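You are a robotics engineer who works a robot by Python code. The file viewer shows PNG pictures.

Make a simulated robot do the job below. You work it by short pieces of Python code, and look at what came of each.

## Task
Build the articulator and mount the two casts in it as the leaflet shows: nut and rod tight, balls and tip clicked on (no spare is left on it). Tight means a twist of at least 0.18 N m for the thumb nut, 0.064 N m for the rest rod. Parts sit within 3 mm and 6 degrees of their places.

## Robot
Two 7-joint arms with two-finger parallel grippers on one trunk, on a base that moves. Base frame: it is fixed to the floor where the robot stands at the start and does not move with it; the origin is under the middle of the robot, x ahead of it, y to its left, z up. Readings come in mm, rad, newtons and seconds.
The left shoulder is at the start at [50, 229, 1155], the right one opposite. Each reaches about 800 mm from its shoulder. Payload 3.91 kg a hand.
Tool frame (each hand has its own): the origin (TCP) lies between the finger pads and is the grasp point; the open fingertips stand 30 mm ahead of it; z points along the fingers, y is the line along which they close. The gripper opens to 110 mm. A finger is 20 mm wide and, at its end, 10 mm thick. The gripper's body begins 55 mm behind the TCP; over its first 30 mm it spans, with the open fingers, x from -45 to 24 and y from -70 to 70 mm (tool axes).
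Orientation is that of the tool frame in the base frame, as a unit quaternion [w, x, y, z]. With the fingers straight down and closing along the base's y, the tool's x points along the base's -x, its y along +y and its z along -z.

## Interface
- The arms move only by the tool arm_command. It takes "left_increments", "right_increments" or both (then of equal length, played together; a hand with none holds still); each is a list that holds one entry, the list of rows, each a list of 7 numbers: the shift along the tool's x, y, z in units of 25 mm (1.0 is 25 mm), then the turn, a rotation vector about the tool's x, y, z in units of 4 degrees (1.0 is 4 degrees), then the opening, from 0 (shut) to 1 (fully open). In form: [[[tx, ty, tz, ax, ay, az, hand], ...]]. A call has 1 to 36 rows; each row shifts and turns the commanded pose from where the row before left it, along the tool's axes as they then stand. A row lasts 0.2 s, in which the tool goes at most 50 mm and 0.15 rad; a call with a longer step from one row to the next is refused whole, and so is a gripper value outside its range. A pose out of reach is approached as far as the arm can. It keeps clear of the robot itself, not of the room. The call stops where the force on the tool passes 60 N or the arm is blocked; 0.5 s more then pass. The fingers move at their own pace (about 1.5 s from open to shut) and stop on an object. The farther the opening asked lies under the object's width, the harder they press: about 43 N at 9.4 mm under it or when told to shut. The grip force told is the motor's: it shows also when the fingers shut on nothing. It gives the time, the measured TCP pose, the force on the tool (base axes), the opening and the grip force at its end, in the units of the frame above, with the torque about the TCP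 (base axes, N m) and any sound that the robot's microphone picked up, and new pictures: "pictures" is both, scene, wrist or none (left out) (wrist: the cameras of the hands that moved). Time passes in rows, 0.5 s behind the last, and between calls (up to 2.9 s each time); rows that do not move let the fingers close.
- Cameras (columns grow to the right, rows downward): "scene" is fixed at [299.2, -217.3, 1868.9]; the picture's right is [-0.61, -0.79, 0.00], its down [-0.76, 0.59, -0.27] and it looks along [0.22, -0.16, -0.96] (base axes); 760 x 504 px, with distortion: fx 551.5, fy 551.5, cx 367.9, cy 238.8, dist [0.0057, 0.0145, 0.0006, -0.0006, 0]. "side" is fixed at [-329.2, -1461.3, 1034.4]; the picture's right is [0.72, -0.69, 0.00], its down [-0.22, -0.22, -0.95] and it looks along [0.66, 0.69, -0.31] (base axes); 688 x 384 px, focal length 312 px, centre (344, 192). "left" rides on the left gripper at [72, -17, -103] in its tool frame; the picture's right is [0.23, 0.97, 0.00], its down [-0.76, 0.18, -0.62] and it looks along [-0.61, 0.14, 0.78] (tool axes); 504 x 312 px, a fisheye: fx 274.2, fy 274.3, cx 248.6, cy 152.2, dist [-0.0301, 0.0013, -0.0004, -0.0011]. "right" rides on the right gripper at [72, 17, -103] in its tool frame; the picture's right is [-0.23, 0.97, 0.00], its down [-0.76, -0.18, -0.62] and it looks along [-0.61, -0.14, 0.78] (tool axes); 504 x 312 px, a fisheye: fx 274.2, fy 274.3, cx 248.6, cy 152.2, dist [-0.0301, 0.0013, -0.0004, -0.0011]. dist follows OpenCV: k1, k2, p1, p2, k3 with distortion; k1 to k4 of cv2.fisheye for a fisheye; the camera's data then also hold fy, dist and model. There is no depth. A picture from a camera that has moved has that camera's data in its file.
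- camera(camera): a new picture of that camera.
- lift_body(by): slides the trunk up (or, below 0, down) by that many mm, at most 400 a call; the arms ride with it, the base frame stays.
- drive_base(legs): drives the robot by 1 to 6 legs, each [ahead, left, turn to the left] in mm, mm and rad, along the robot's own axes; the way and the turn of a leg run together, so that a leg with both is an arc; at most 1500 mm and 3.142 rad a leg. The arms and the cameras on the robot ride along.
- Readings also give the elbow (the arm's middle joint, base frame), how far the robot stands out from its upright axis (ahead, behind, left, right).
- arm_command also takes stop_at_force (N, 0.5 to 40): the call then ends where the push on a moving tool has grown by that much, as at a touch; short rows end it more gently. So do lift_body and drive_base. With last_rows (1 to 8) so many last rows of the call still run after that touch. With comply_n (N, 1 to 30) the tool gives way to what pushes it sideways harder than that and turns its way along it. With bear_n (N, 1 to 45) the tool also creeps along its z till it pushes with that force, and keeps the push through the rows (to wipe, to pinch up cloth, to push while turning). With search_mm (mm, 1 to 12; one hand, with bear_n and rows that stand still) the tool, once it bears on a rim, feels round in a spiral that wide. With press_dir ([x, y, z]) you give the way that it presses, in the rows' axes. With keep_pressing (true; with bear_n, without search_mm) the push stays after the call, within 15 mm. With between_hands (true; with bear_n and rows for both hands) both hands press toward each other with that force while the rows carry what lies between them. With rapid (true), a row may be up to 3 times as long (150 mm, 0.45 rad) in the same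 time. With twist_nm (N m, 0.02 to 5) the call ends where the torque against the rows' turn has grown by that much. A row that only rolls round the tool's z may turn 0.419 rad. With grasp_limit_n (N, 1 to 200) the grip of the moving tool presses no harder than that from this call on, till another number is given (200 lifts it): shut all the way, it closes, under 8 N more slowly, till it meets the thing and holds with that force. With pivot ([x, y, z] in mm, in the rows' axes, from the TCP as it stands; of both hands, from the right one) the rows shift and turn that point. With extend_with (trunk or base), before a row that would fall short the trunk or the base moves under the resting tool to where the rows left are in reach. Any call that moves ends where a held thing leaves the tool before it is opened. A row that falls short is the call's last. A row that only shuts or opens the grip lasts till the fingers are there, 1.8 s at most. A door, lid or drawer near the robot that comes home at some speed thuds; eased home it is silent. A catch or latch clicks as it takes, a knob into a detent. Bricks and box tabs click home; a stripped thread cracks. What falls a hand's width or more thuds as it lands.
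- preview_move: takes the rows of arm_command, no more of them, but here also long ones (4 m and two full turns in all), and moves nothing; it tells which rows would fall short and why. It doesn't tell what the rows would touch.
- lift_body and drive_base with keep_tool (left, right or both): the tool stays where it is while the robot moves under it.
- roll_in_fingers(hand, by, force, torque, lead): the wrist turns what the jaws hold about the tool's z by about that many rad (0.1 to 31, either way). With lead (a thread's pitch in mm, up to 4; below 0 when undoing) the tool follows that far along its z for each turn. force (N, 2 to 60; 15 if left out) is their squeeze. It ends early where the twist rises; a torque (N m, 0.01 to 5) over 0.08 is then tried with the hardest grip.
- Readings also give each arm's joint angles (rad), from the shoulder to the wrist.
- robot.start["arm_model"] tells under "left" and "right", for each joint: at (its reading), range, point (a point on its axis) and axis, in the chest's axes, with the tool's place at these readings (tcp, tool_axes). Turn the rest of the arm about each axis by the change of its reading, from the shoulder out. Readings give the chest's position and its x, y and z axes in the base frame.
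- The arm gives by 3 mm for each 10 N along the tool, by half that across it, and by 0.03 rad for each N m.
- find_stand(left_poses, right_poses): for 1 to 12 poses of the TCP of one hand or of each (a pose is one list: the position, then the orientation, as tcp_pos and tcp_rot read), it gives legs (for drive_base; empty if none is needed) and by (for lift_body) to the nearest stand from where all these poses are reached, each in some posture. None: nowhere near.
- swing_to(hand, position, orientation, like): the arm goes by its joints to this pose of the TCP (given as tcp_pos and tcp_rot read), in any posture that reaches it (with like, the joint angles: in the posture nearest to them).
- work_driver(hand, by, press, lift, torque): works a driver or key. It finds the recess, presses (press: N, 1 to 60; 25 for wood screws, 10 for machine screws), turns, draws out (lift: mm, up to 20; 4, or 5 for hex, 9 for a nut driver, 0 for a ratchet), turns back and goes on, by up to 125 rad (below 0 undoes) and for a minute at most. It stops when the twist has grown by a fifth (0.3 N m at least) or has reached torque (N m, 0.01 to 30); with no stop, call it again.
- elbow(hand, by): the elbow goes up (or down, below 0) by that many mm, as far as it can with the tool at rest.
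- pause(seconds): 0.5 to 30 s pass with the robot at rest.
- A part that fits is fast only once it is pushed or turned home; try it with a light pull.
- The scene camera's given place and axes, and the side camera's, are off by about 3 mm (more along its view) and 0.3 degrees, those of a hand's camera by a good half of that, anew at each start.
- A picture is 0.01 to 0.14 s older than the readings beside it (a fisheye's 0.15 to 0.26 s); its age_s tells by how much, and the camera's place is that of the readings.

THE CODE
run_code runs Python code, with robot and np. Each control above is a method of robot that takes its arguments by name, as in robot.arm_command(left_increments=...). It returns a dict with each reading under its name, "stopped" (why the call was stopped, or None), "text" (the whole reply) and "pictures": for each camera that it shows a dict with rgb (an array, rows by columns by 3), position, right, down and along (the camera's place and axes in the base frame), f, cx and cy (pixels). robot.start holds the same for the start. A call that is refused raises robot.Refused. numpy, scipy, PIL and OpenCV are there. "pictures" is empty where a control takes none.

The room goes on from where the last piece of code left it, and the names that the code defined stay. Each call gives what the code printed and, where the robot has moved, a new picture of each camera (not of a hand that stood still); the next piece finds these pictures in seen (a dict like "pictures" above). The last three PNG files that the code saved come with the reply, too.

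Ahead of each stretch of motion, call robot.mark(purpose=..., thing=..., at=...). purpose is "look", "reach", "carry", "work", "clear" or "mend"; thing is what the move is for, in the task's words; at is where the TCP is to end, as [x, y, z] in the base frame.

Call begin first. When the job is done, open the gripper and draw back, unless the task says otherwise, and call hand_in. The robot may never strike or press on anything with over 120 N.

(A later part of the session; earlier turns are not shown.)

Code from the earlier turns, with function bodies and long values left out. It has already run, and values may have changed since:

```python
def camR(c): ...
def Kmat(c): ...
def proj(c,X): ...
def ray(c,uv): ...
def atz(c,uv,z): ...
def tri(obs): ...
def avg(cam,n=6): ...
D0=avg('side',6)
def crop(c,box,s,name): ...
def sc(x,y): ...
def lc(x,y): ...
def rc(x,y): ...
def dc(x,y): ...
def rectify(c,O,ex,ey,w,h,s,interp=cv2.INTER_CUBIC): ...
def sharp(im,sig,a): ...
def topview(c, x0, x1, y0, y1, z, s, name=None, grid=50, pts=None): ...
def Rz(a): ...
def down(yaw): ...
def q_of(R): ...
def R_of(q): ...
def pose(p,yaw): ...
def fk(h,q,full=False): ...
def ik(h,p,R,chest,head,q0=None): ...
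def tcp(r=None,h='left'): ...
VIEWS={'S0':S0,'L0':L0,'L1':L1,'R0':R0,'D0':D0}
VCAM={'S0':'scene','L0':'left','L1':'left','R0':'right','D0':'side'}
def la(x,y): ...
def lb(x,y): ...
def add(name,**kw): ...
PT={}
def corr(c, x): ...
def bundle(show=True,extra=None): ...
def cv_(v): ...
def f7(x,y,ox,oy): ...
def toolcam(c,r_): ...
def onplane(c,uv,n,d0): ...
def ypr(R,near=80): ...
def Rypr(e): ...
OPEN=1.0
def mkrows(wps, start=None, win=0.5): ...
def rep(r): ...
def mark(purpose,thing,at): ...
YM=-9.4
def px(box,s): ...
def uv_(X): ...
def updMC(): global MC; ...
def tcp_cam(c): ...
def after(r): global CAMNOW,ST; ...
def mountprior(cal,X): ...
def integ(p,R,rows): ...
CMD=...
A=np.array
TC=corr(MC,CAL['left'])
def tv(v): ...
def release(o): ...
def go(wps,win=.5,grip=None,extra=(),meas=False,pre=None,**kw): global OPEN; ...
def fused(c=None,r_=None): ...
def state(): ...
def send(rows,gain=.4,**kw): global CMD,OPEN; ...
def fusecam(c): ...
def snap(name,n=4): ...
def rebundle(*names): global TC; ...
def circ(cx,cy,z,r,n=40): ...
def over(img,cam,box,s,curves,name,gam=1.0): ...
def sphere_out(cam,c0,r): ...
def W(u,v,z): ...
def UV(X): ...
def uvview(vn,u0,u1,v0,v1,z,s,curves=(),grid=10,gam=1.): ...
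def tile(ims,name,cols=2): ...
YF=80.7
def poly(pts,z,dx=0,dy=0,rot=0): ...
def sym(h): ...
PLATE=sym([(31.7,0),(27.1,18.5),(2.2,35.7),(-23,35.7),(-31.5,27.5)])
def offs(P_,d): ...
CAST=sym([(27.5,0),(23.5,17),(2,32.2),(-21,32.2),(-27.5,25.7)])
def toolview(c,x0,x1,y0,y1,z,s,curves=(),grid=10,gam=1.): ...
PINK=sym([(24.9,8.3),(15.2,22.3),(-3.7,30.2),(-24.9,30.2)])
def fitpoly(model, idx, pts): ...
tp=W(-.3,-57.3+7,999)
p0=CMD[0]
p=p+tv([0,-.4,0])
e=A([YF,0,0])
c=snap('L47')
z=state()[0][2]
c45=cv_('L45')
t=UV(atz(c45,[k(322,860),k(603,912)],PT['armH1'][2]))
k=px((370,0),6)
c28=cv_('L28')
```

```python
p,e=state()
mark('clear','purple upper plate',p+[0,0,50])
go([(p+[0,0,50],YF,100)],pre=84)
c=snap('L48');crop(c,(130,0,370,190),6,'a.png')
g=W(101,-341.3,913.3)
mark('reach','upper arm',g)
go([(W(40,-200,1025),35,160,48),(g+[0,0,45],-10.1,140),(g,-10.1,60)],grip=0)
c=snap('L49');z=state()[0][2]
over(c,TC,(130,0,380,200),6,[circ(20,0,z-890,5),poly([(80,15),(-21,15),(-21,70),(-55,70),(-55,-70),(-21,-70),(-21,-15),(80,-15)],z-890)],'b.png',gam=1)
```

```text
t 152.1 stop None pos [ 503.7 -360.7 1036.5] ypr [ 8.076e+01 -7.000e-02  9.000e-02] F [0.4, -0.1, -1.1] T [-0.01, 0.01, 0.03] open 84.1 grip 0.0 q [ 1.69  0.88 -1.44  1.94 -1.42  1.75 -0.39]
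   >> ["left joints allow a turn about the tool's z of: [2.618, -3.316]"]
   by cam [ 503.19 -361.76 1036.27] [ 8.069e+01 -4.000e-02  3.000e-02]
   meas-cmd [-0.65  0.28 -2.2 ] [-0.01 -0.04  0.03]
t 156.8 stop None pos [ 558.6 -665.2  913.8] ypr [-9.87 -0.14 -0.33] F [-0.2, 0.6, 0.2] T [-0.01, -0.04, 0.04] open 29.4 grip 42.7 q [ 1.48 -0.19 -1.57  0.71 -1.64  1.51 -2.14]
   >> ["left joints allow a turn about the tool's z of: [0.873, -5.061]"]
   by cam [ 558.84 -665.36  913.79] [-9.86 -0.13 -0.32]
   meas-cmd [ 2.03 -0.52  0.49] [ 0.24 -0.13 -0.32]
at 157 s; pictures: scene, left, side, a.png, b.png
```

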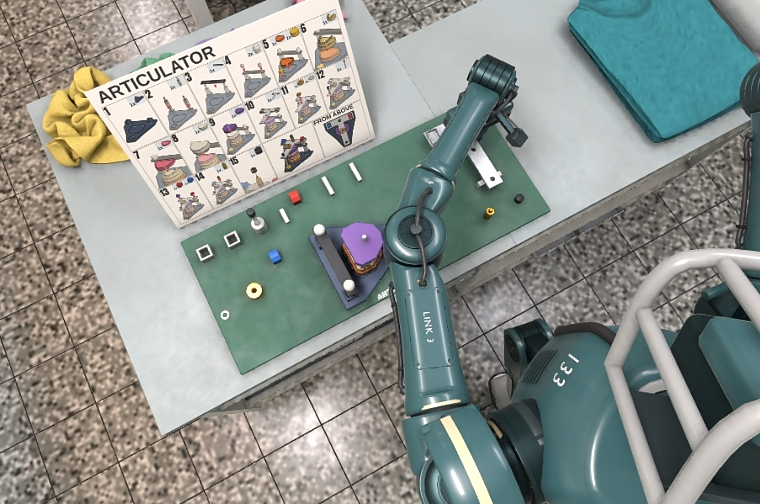

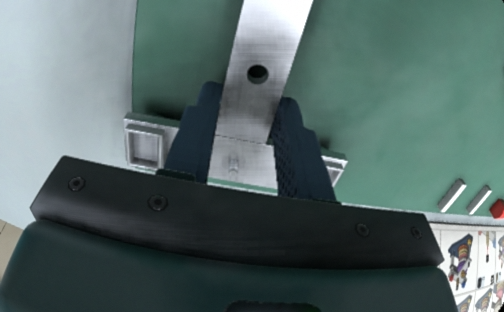

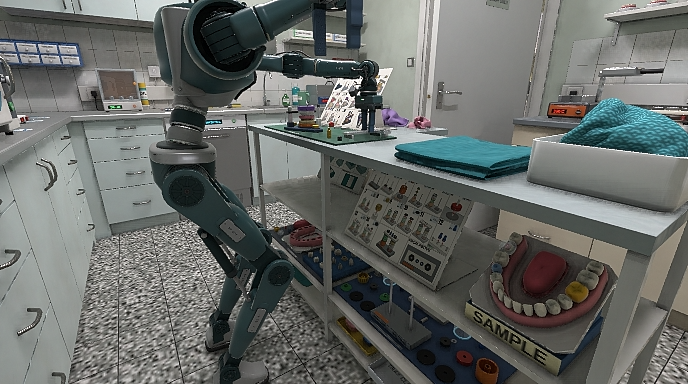

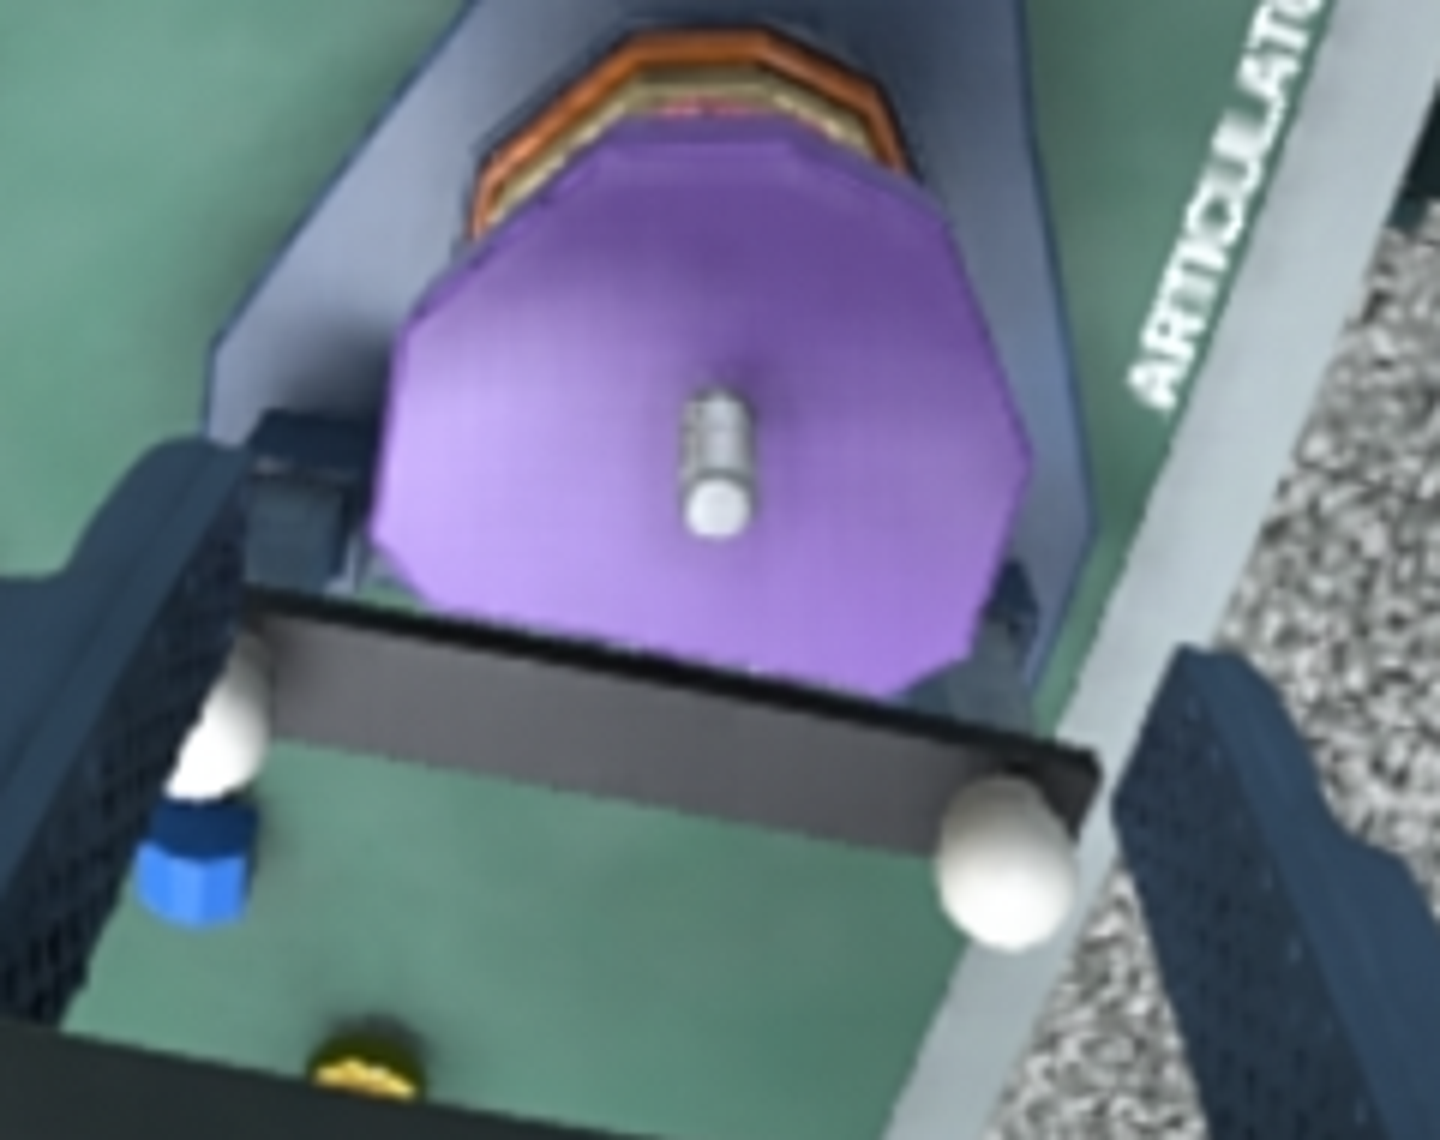

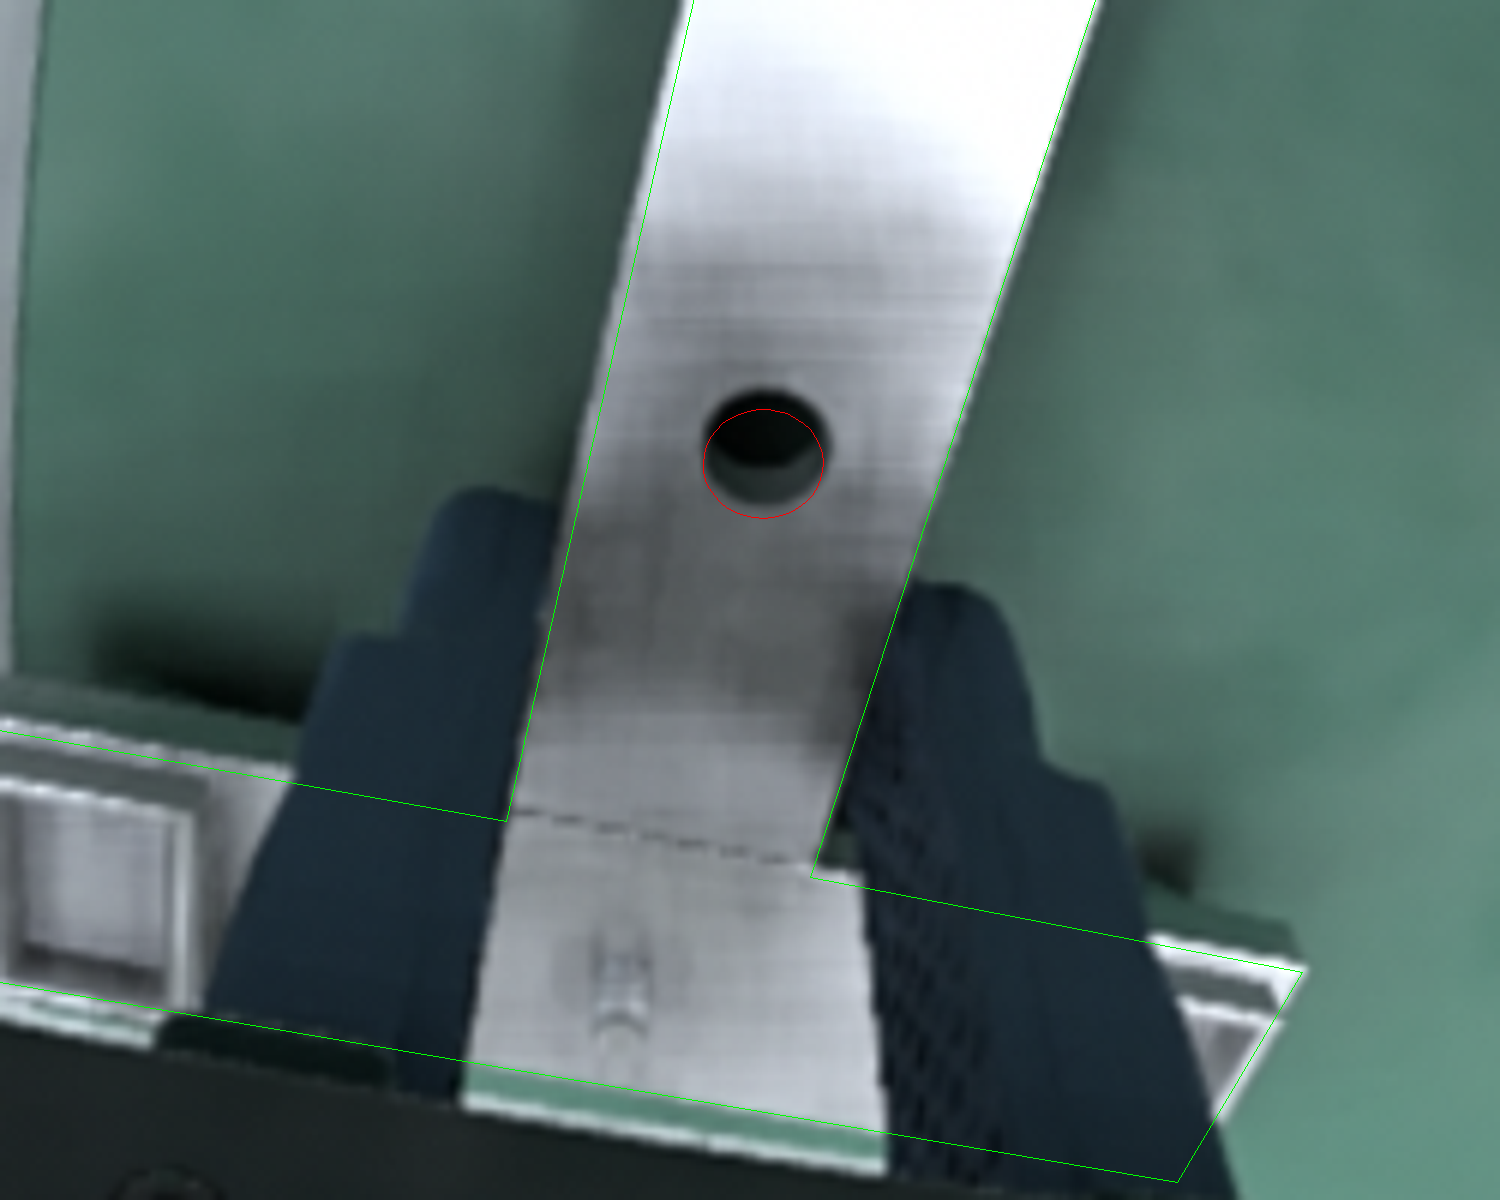

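```python
k=px((130,0),6)
for zz in (22.5,23.8): print(atz(TC,[k(767,447),k(688,0),k(1102,0),k(510,810),k(815,866),k(465,1062),k(622,1035)],zz).round(1).tolist())
c48=cv_('L48')
print('stud',UV(atz(c48,k(717,507),993)).round(1),'ballN',UV(atz(c48,k(1008,878),964)).round(1),'ballF',UV(atz(c48,k(208,745),964)).round(1))
pu=UV(atz(c48,[k(790,140),k(945,222),k(1033,462),k(968,660),k(878,700),k(370,535),k(397,345),k(600,145)],969.7));print(fitpoly(PLATE,[0,1,2,3,4,6,7,8],pu))
print('bar',UV(atz(c48,[k(250,612),k(1100,778),k(270,738),k(935,857)],948.5)).round(1))
S3=avg('scene');VIEWS['S3']=S3;VCAM['S3']='scene';crop(S3,(300,210,400,310),12,'a.png')
```

```text
[[22.2, -0.3, 22.5], [57.1, -14.8, 22.5], [65.5, 15.0, 22.5], [-18.7, -14.9, 22.5], [-18.6, 14.7, 22.5], [-52.4, -14.7, 22.5], [-44.5, 0.9, 22.5]]
[[21.6, -0.1, 23.8], [56.9, -14.8, 23.8], [65.4, 15.3, 23.8], [-19.6, -14.8, 23.8], [-19.5, 15.0, 23.8], [-53.6, -14.7, 23.8], [-45.7, 1.1, 23.8]]
stud [[-1.00e-01 -5.75e+01  9.93e+02]] ballN [[-5.42e+01 -5.00e-01  9.64e+02]] ballF [[ 54.4   2.  964. ]]
(array([-1.000e-02, -5.823e+01, -3.900e-01]), np.float64(1.03))
bar [[ 53.2  -9.8 948.5]
 [-67.4  -9.9 948.5]
 [ 48.8  10.  948.5]
 [-48.4   9.1 948.5]]
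at 157 s; pictures: a.png
```

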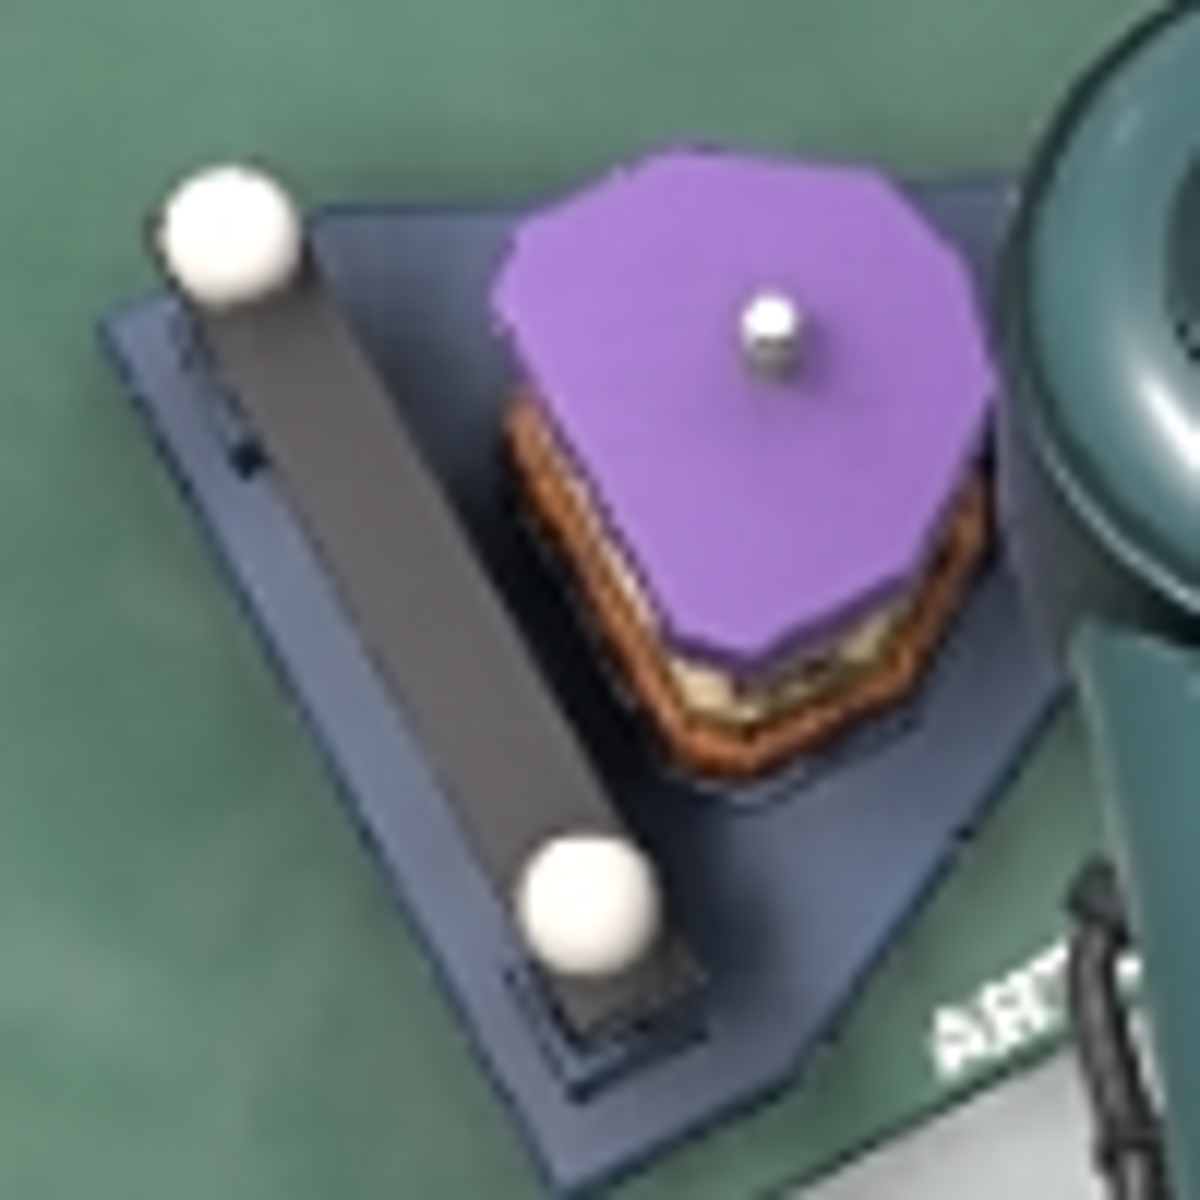

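```python
k=px((300,210),12);print(UV(atz(cv_('S3'),[k(588,905),k(232,233)],964)).round(1),UV(atz(cv_('S3'),k(769,315),993)).round(1))
tp=W(-.3,-36.2,1029)
mark('carry','upper arm',W(-.3,-36.2,1002))
p0=CMD[0]
go([(p0+[0,0,35],-10,70),(W(70,-250,1048),15,130),(tp+[0,0,20],YF,130),(tp,YF,40)])
c=snap('L50');z=state()[0][2];print(z)
over(c,TC,(200,10,320,130),11,[circ(21.6,-.1,23.8,5.3),circ(21.6,-.1,z-993,3),circ(21.6,-.1,z-994,4),poly(PLATE,z-969.7,22.2,-.1)],'b.png',gam=1)
```

```text
[[-5.52e+01  2.00e-01  9.64e+02]
 [ 5.50e+01 -5.00e-01  9.64e+02]] [[ 5.00e-01 -5.83e+01  9.93e+02]]
t 161.6 stop None pos [ 506.9 -345.6 1027.8] ypr [80.67  0.24 -0.1 ] F [0.1, 0.7, -2.7] T [-0.01, -0.01, 0.01] open 29.3 grip 42.5 q [ 1.66  0.94 -1.46  1.96 -1.45  1.72 -0.43]
   >> ["left joints allow a turn about the tool's z of: [2.443, -3.316]"]
   by cam [ 507.06 -345.3  1027.88] [80.66  0.28 -0.12]
   meas-cmd [ 0.9   2.08 -1.12] [-0.04  0.28 -0.12]
1027.877931969635
at 162 s; pictures: scene, left, side, b.png
```

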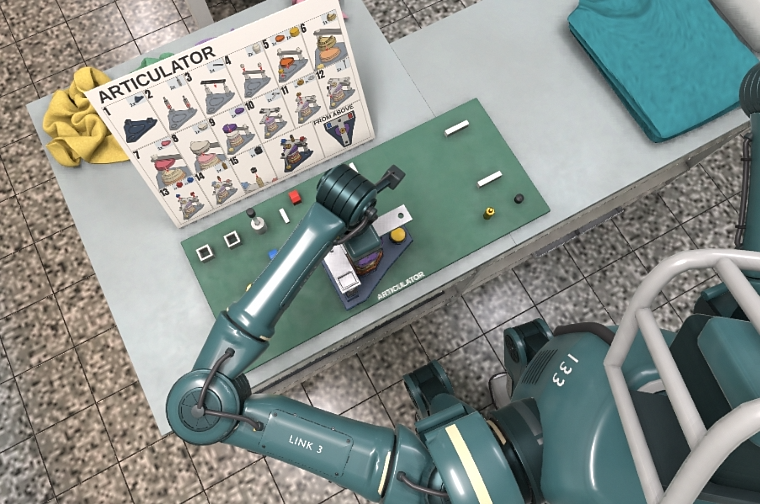

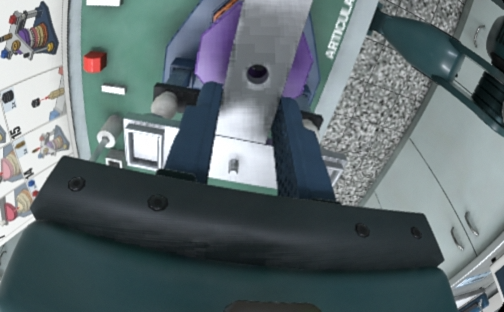

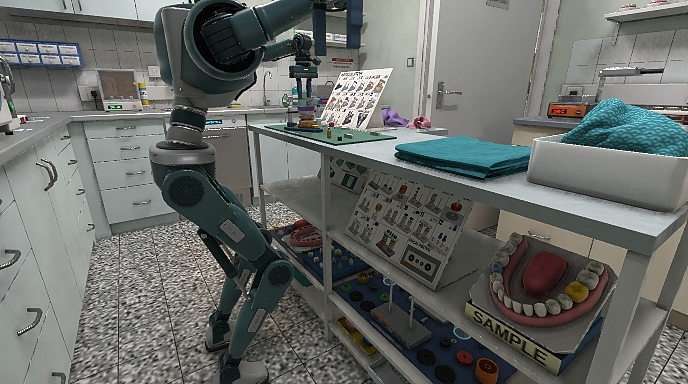

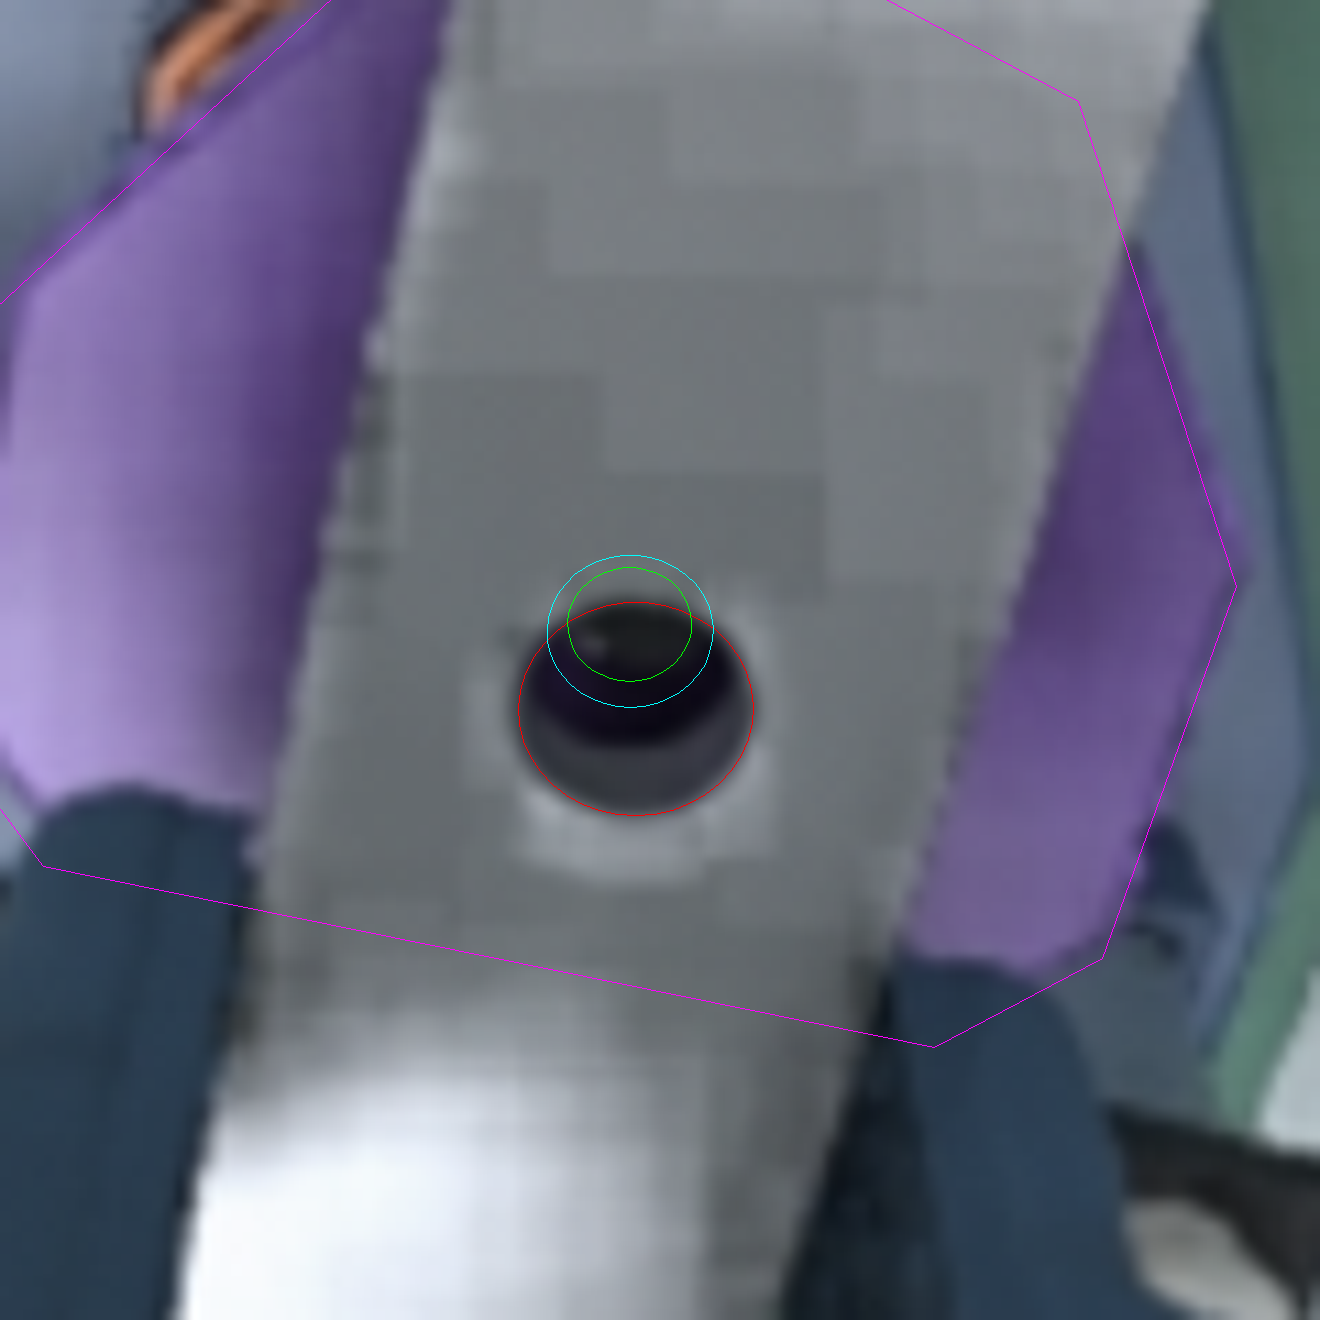

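```python
p,e=state();p=p+tv([1.7,.5,0]);e=A([YF,0,0])
go([(A([p[0],p[1],1025.5]),e,7),(A([p[0],p[1],1018]),e,14),(A([p[0],p[1],996]),e,16)],meas=True,stop_at_force=5)
c=snap('L51');z=state()[0][2];print(z)
over(c,TC,(110,0,380,200),5.5,[circ(21.6,-.1,z-993,3),poly(PLATE,z-969.7,22.2,-.1)],'b.png',gam=1)
```

```text
t 165.0 stop stopped in row 15 (left hand): the force on the tool changed by as much as was asked; the commanded pose now lies on the row's line, as far along as the tool got pos [ 506.3 -347.5 1002.3] ypr [ 8.059e+01 -4.100e-01 -5.000e-02] F [-0.1, -0.7, 0.9] T [-0.07, -0.06, -0.07] open 29.3 grip 43.4 q [ 1.61  0.93 -1.48  1.97 -1.5   1.68 -0.42]
   >> ["left joints allow a turn about the tool's z of: [2.443, -3.316]", "stopped in row 15 (left hand): the force on the tool changed by as much as was asked; the commanded pose now lies on the row's line, as far along as the tool got"]
   by cam [ 506.23 -347.35 1002.14] [80.6  -0.41 -0.1 ]
1002.144740041833
at 165 s; pictures: scene, left, side, b.png
```

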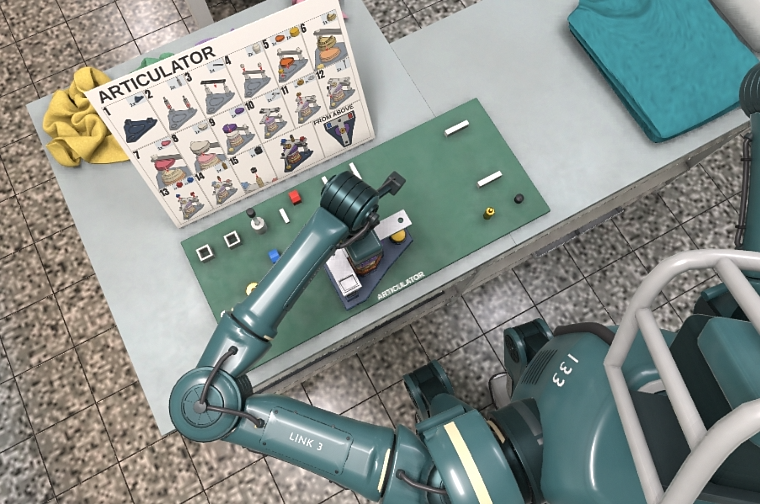

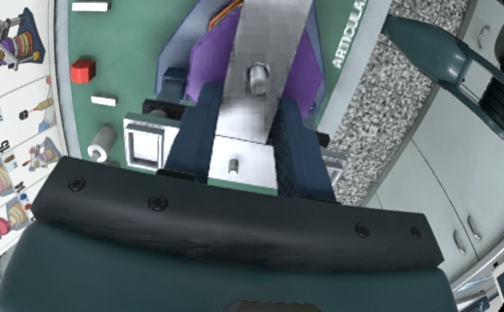

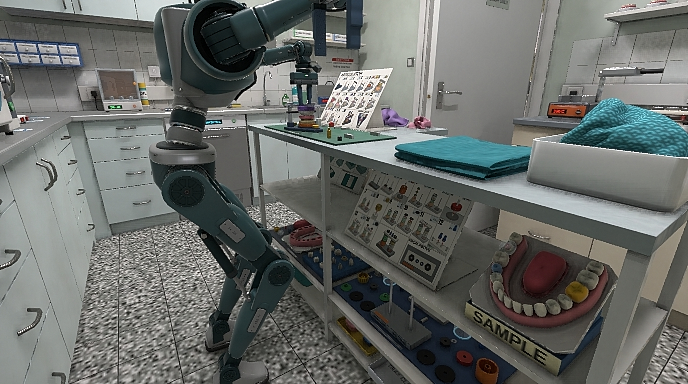

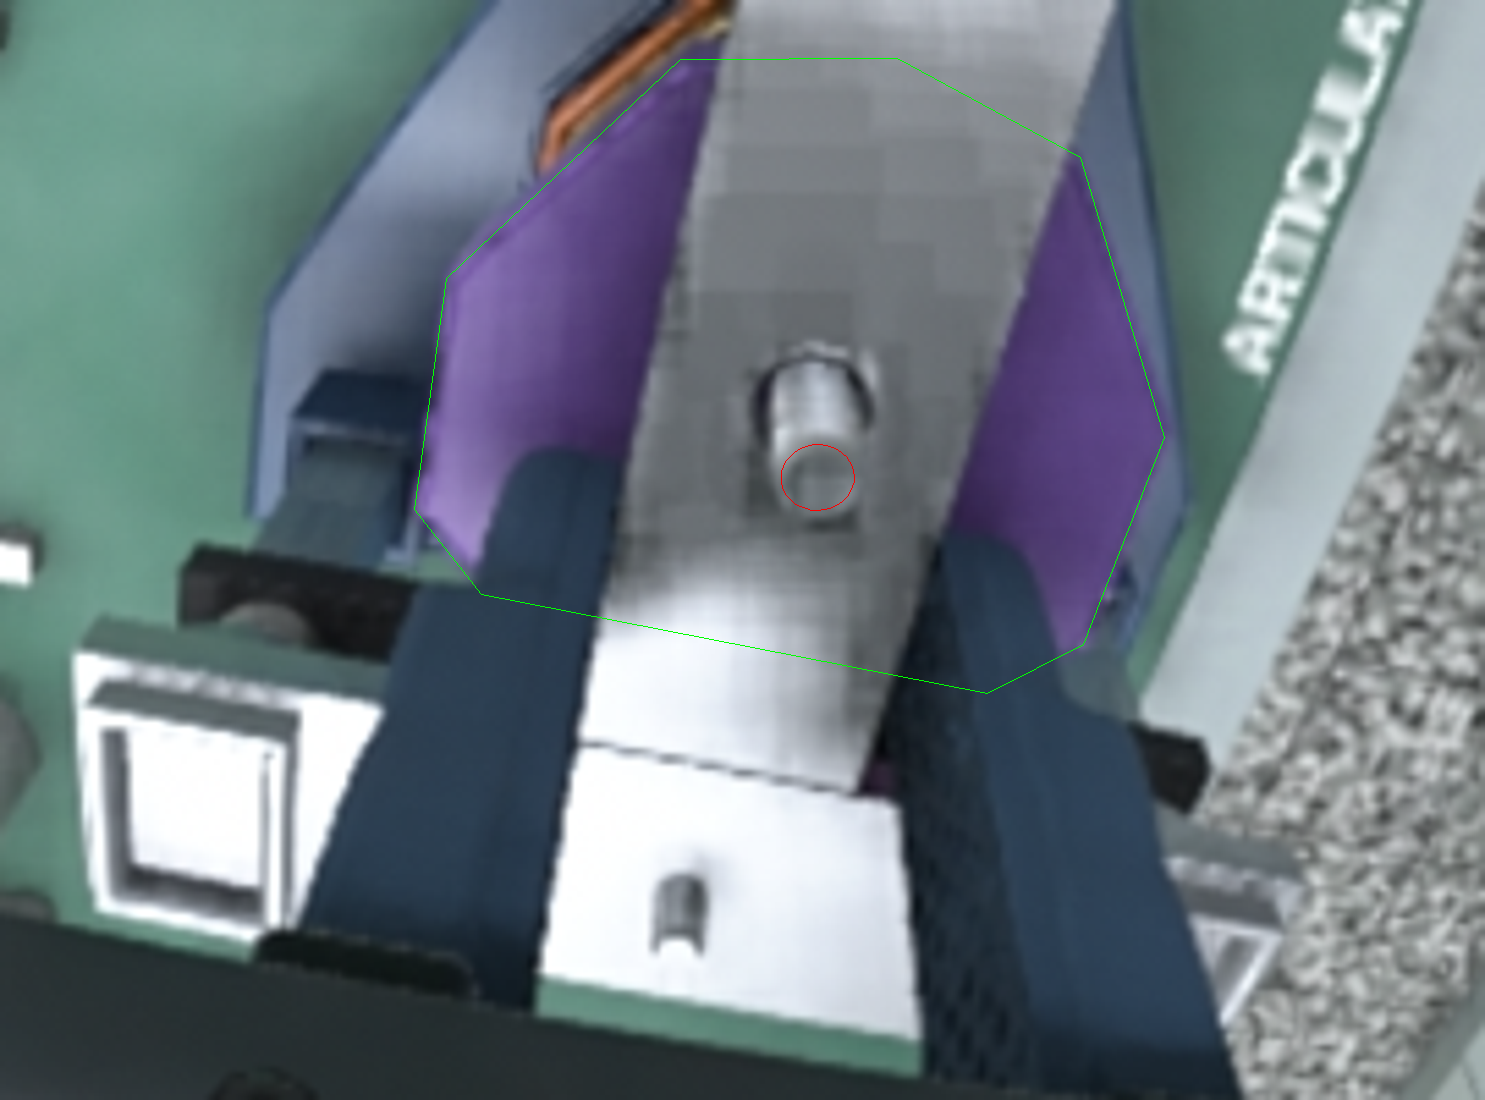

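```python
p,e=state()
mark('clear','upper arm',p+[0,0,42])
go([(p+[0,0,42],YF,90)],pre=42)
c=snap('L52');crop(c,(110,0,380,200),5.5,'a.png')
rebundle('washer','nut');w_=PT['washer']
mark('reach','washer',(w_[0],w_[1],898))
go([(W(8,70,1042),YF,180,28),(A([w_[0],w_[1],960]),YF,180),(A([w_[0],w_[1],908]),YF,80)])
c=snap('L53');z=state()[0][2]
over(c,TC,(190,40,310,150),12,[circ(0,0,z-870,8),circ(0,0,z-870,4.3)],'b.png',gam=.8)
```

```text
t 166.9 stop None pos [ 507.  -346.9 1043.4] ypr [80.51  0.17  0.15] F [0.5, 0.5, -0.1] T [0.01, -0.02, 0.01] open 42.2 grip 0.0 q [ 1.68  0.92 -1.43  1.95 -1.42  1.76 -0.42]
   >> ["left joints allow a turn about the tool's z of: [2.443, -3.491]"]
   by cam [ 506.82 -347.27 1042.93] [80.57  0.2   0.13]
   meas-cmd [ 0.59  0.08 -1.21] [-0.13  0.2   0.13]
cam [  71.85  -16.19 -103.16] [[0.2268, 0.974, 0.0006], [-0.7585, 0.177, -0.6272], [-0.611, 0.1418, 0.7789]]
washer [ 567.8 -101.4  869.7] S0:0.1 L0:0.6 L1:0.3 L4:0.2 L6:0.1 L8:0.2 L12:0.2 L15:0.1 L19:0.2
nut [ 568.5 -169.6  884.4] S0:0.2 L0:0.2 L1:0.2 L4:0.2 L6:0.1 L8:0.3 L12:0.1 L15:0.2
t 170.0 stop None pos [ 567.8 -102.3  906.3] ypr [80.51  0.19  0.31] F [0.6, -0.9, 1.0] T [0.01, 0.02, 0.01] open 28.4 grip 0.0 q [ 1.35  1.4  -1.5   1.67 -1.62  1.43 -1.2 ]
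   >> ["left joints allow a turn about the tool's z of: [1.745, -4.189]"]
   by cam [ 567.4  -102.25  906.58] [80.54  0.17  0.25]
   meas-cmd [-0.39 -0.85 -1.42] [-0.16  0.17  0.25]
at 170 s; pictures: scene, left, side, a.png, b.png
```

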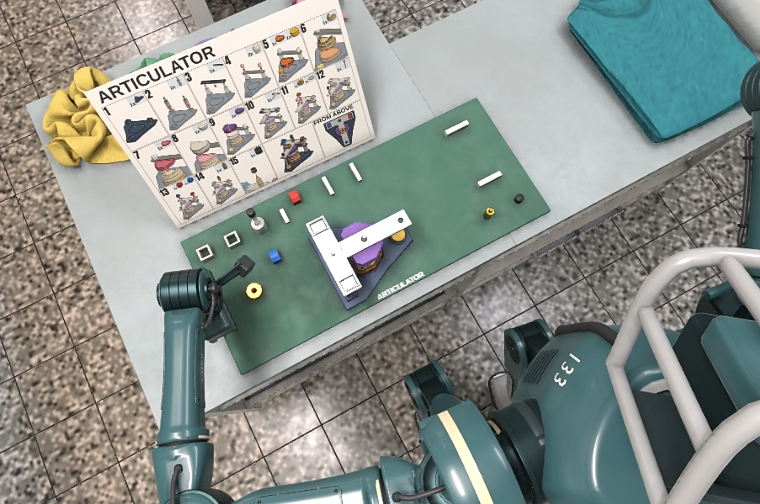

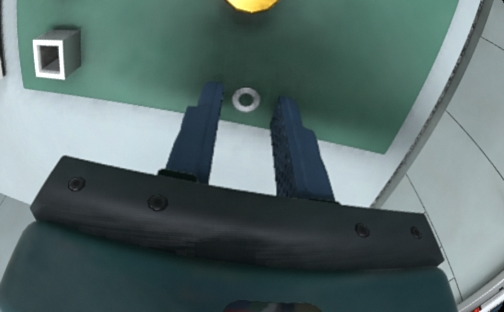

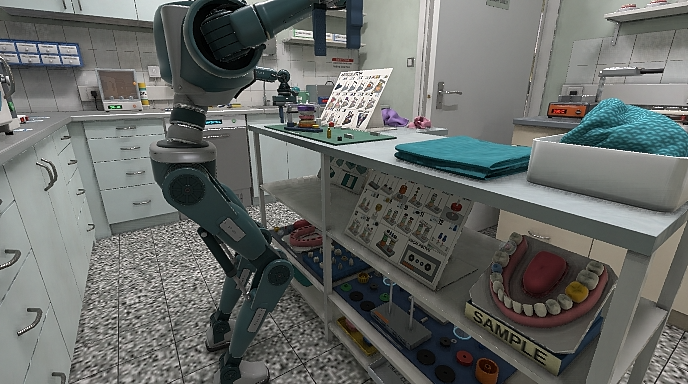

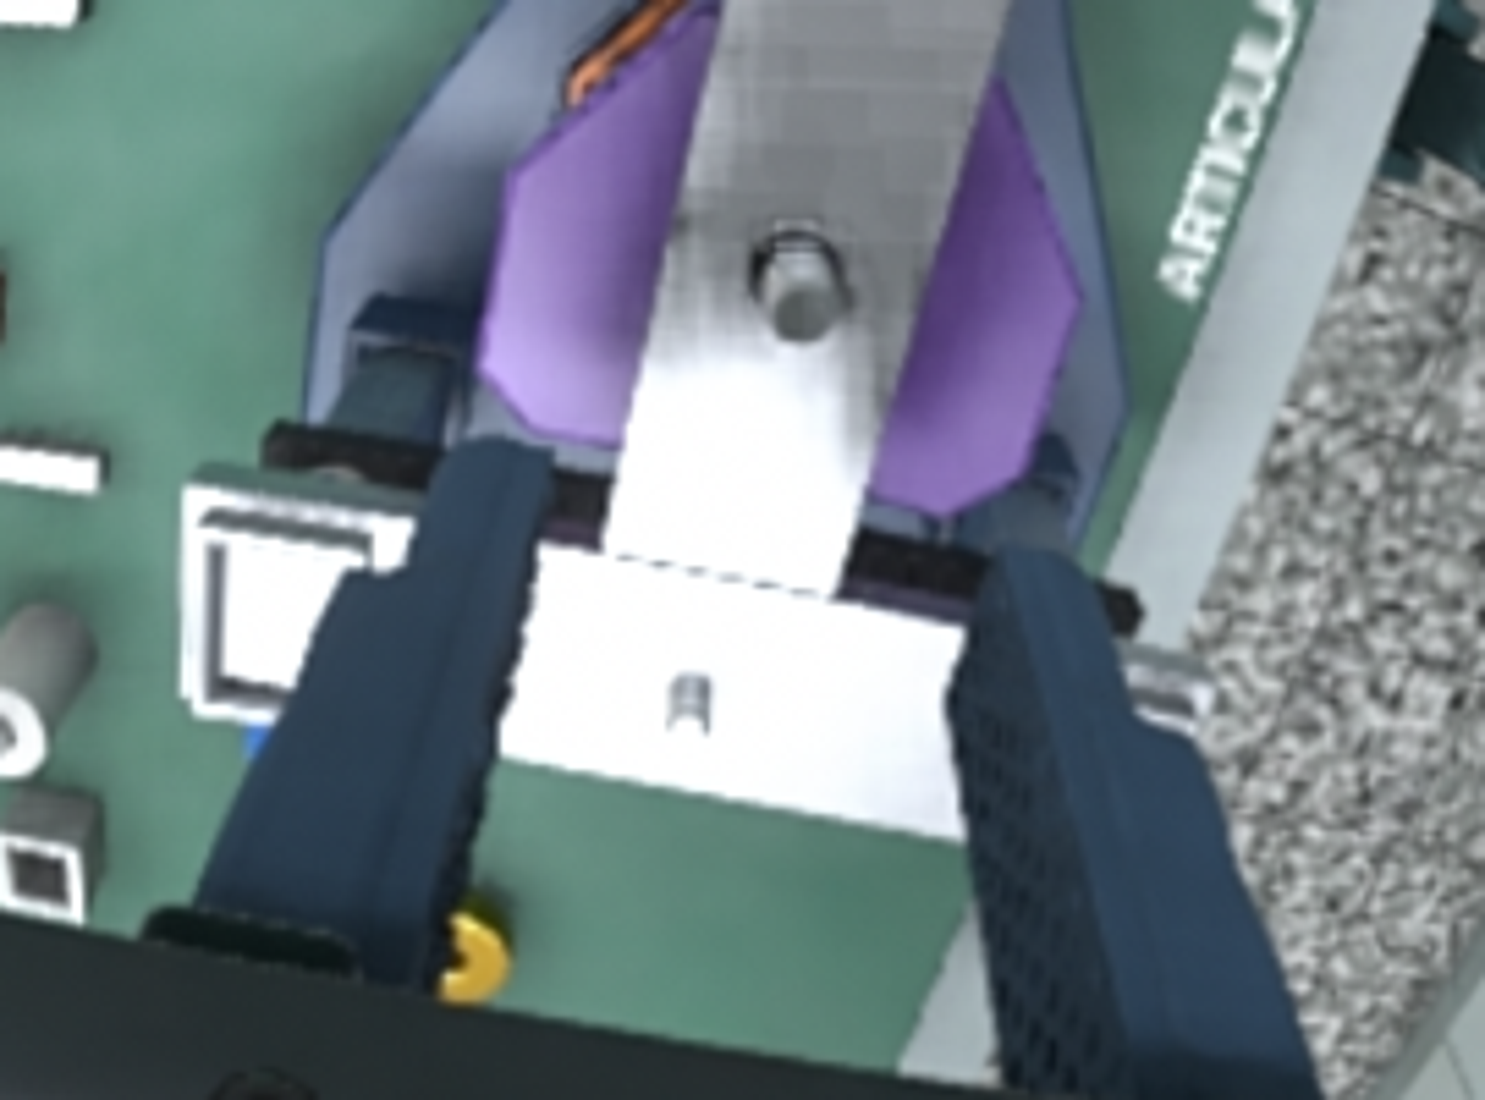

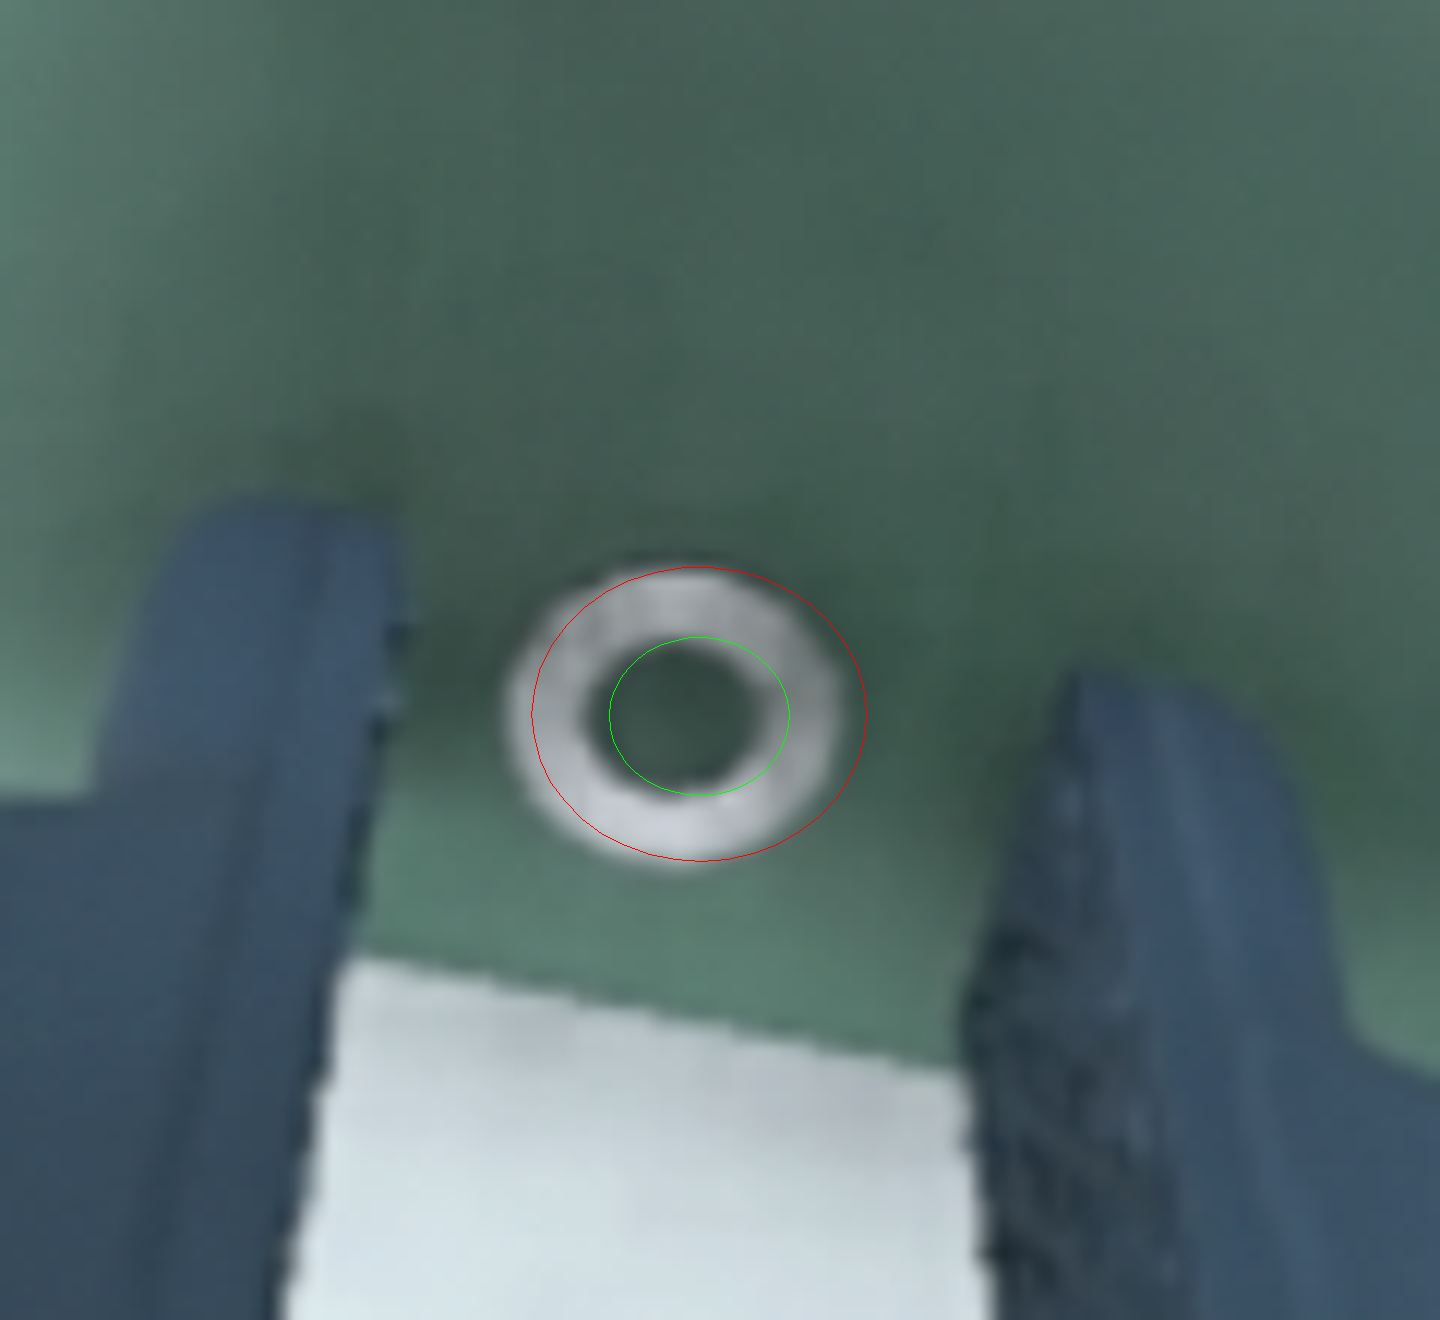

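```python
import inspect
print(state(), CMD, OPEN)
```

```text
(array([ 567.3970223 , -102.24999423,  906.58322545]), array([80.53873973,  0.17075135,  0.24544402])) (array([ 567.63256881, -101.73826223,  907.43329018]), array([[-1.62716124e-01, -9.86671125e-01, -1.88540969e-03],
       [-9.86672208e-01,  1.62718015e-01, -8.95771406e-04],
       [ 1.19062190e-03,  1.71452489e-03, -9.99997821e-01]])) 0.2545454545454545
at 170 s; pictures: none, as the robot has not moved
```

```python
import os,glob
print(sorted(glob.glob('*.png'),key=os.path.getmtime)[-60:])
c=avg('left');crop(c,(0,0,504,312),2.5,'a.png')
s=avg('scene');crop(s,(0,0,760,504),1.8,'b.png')
print(list(VIEWS.keys()))
```

```text
['c.png', 'a.png', 'b.png']
['S0', 'L0', 'L1', 'R0', 'D0', 'L2', 'L3', 'L4', 'L5', 'L6', 'L7', 'L8', 'L9', 'L10', 'L11', 'S1', 'L12', 'L13', 'L14', 'L15', 'S2', 'L16', 'L17', 'L18', 'L19', 'L20', 'L21', 'L22', 'L23', 'L24', 'L25', 'L26', 'L27', 'L28', 'L29', 'L30', 'L31', 'L32', 'L33', 'L34', 'L35', 'L36', 'L37', 'L38', 'L39', 'L40', 'L41', 'L42', 'L43', 'L44', 'L45', 'L46', 'L47', 'L48', 'L49', 'S3', 'L50', 'L51', 'L52', 'L53']
at 170 s; pictures: a.png, b.png
```

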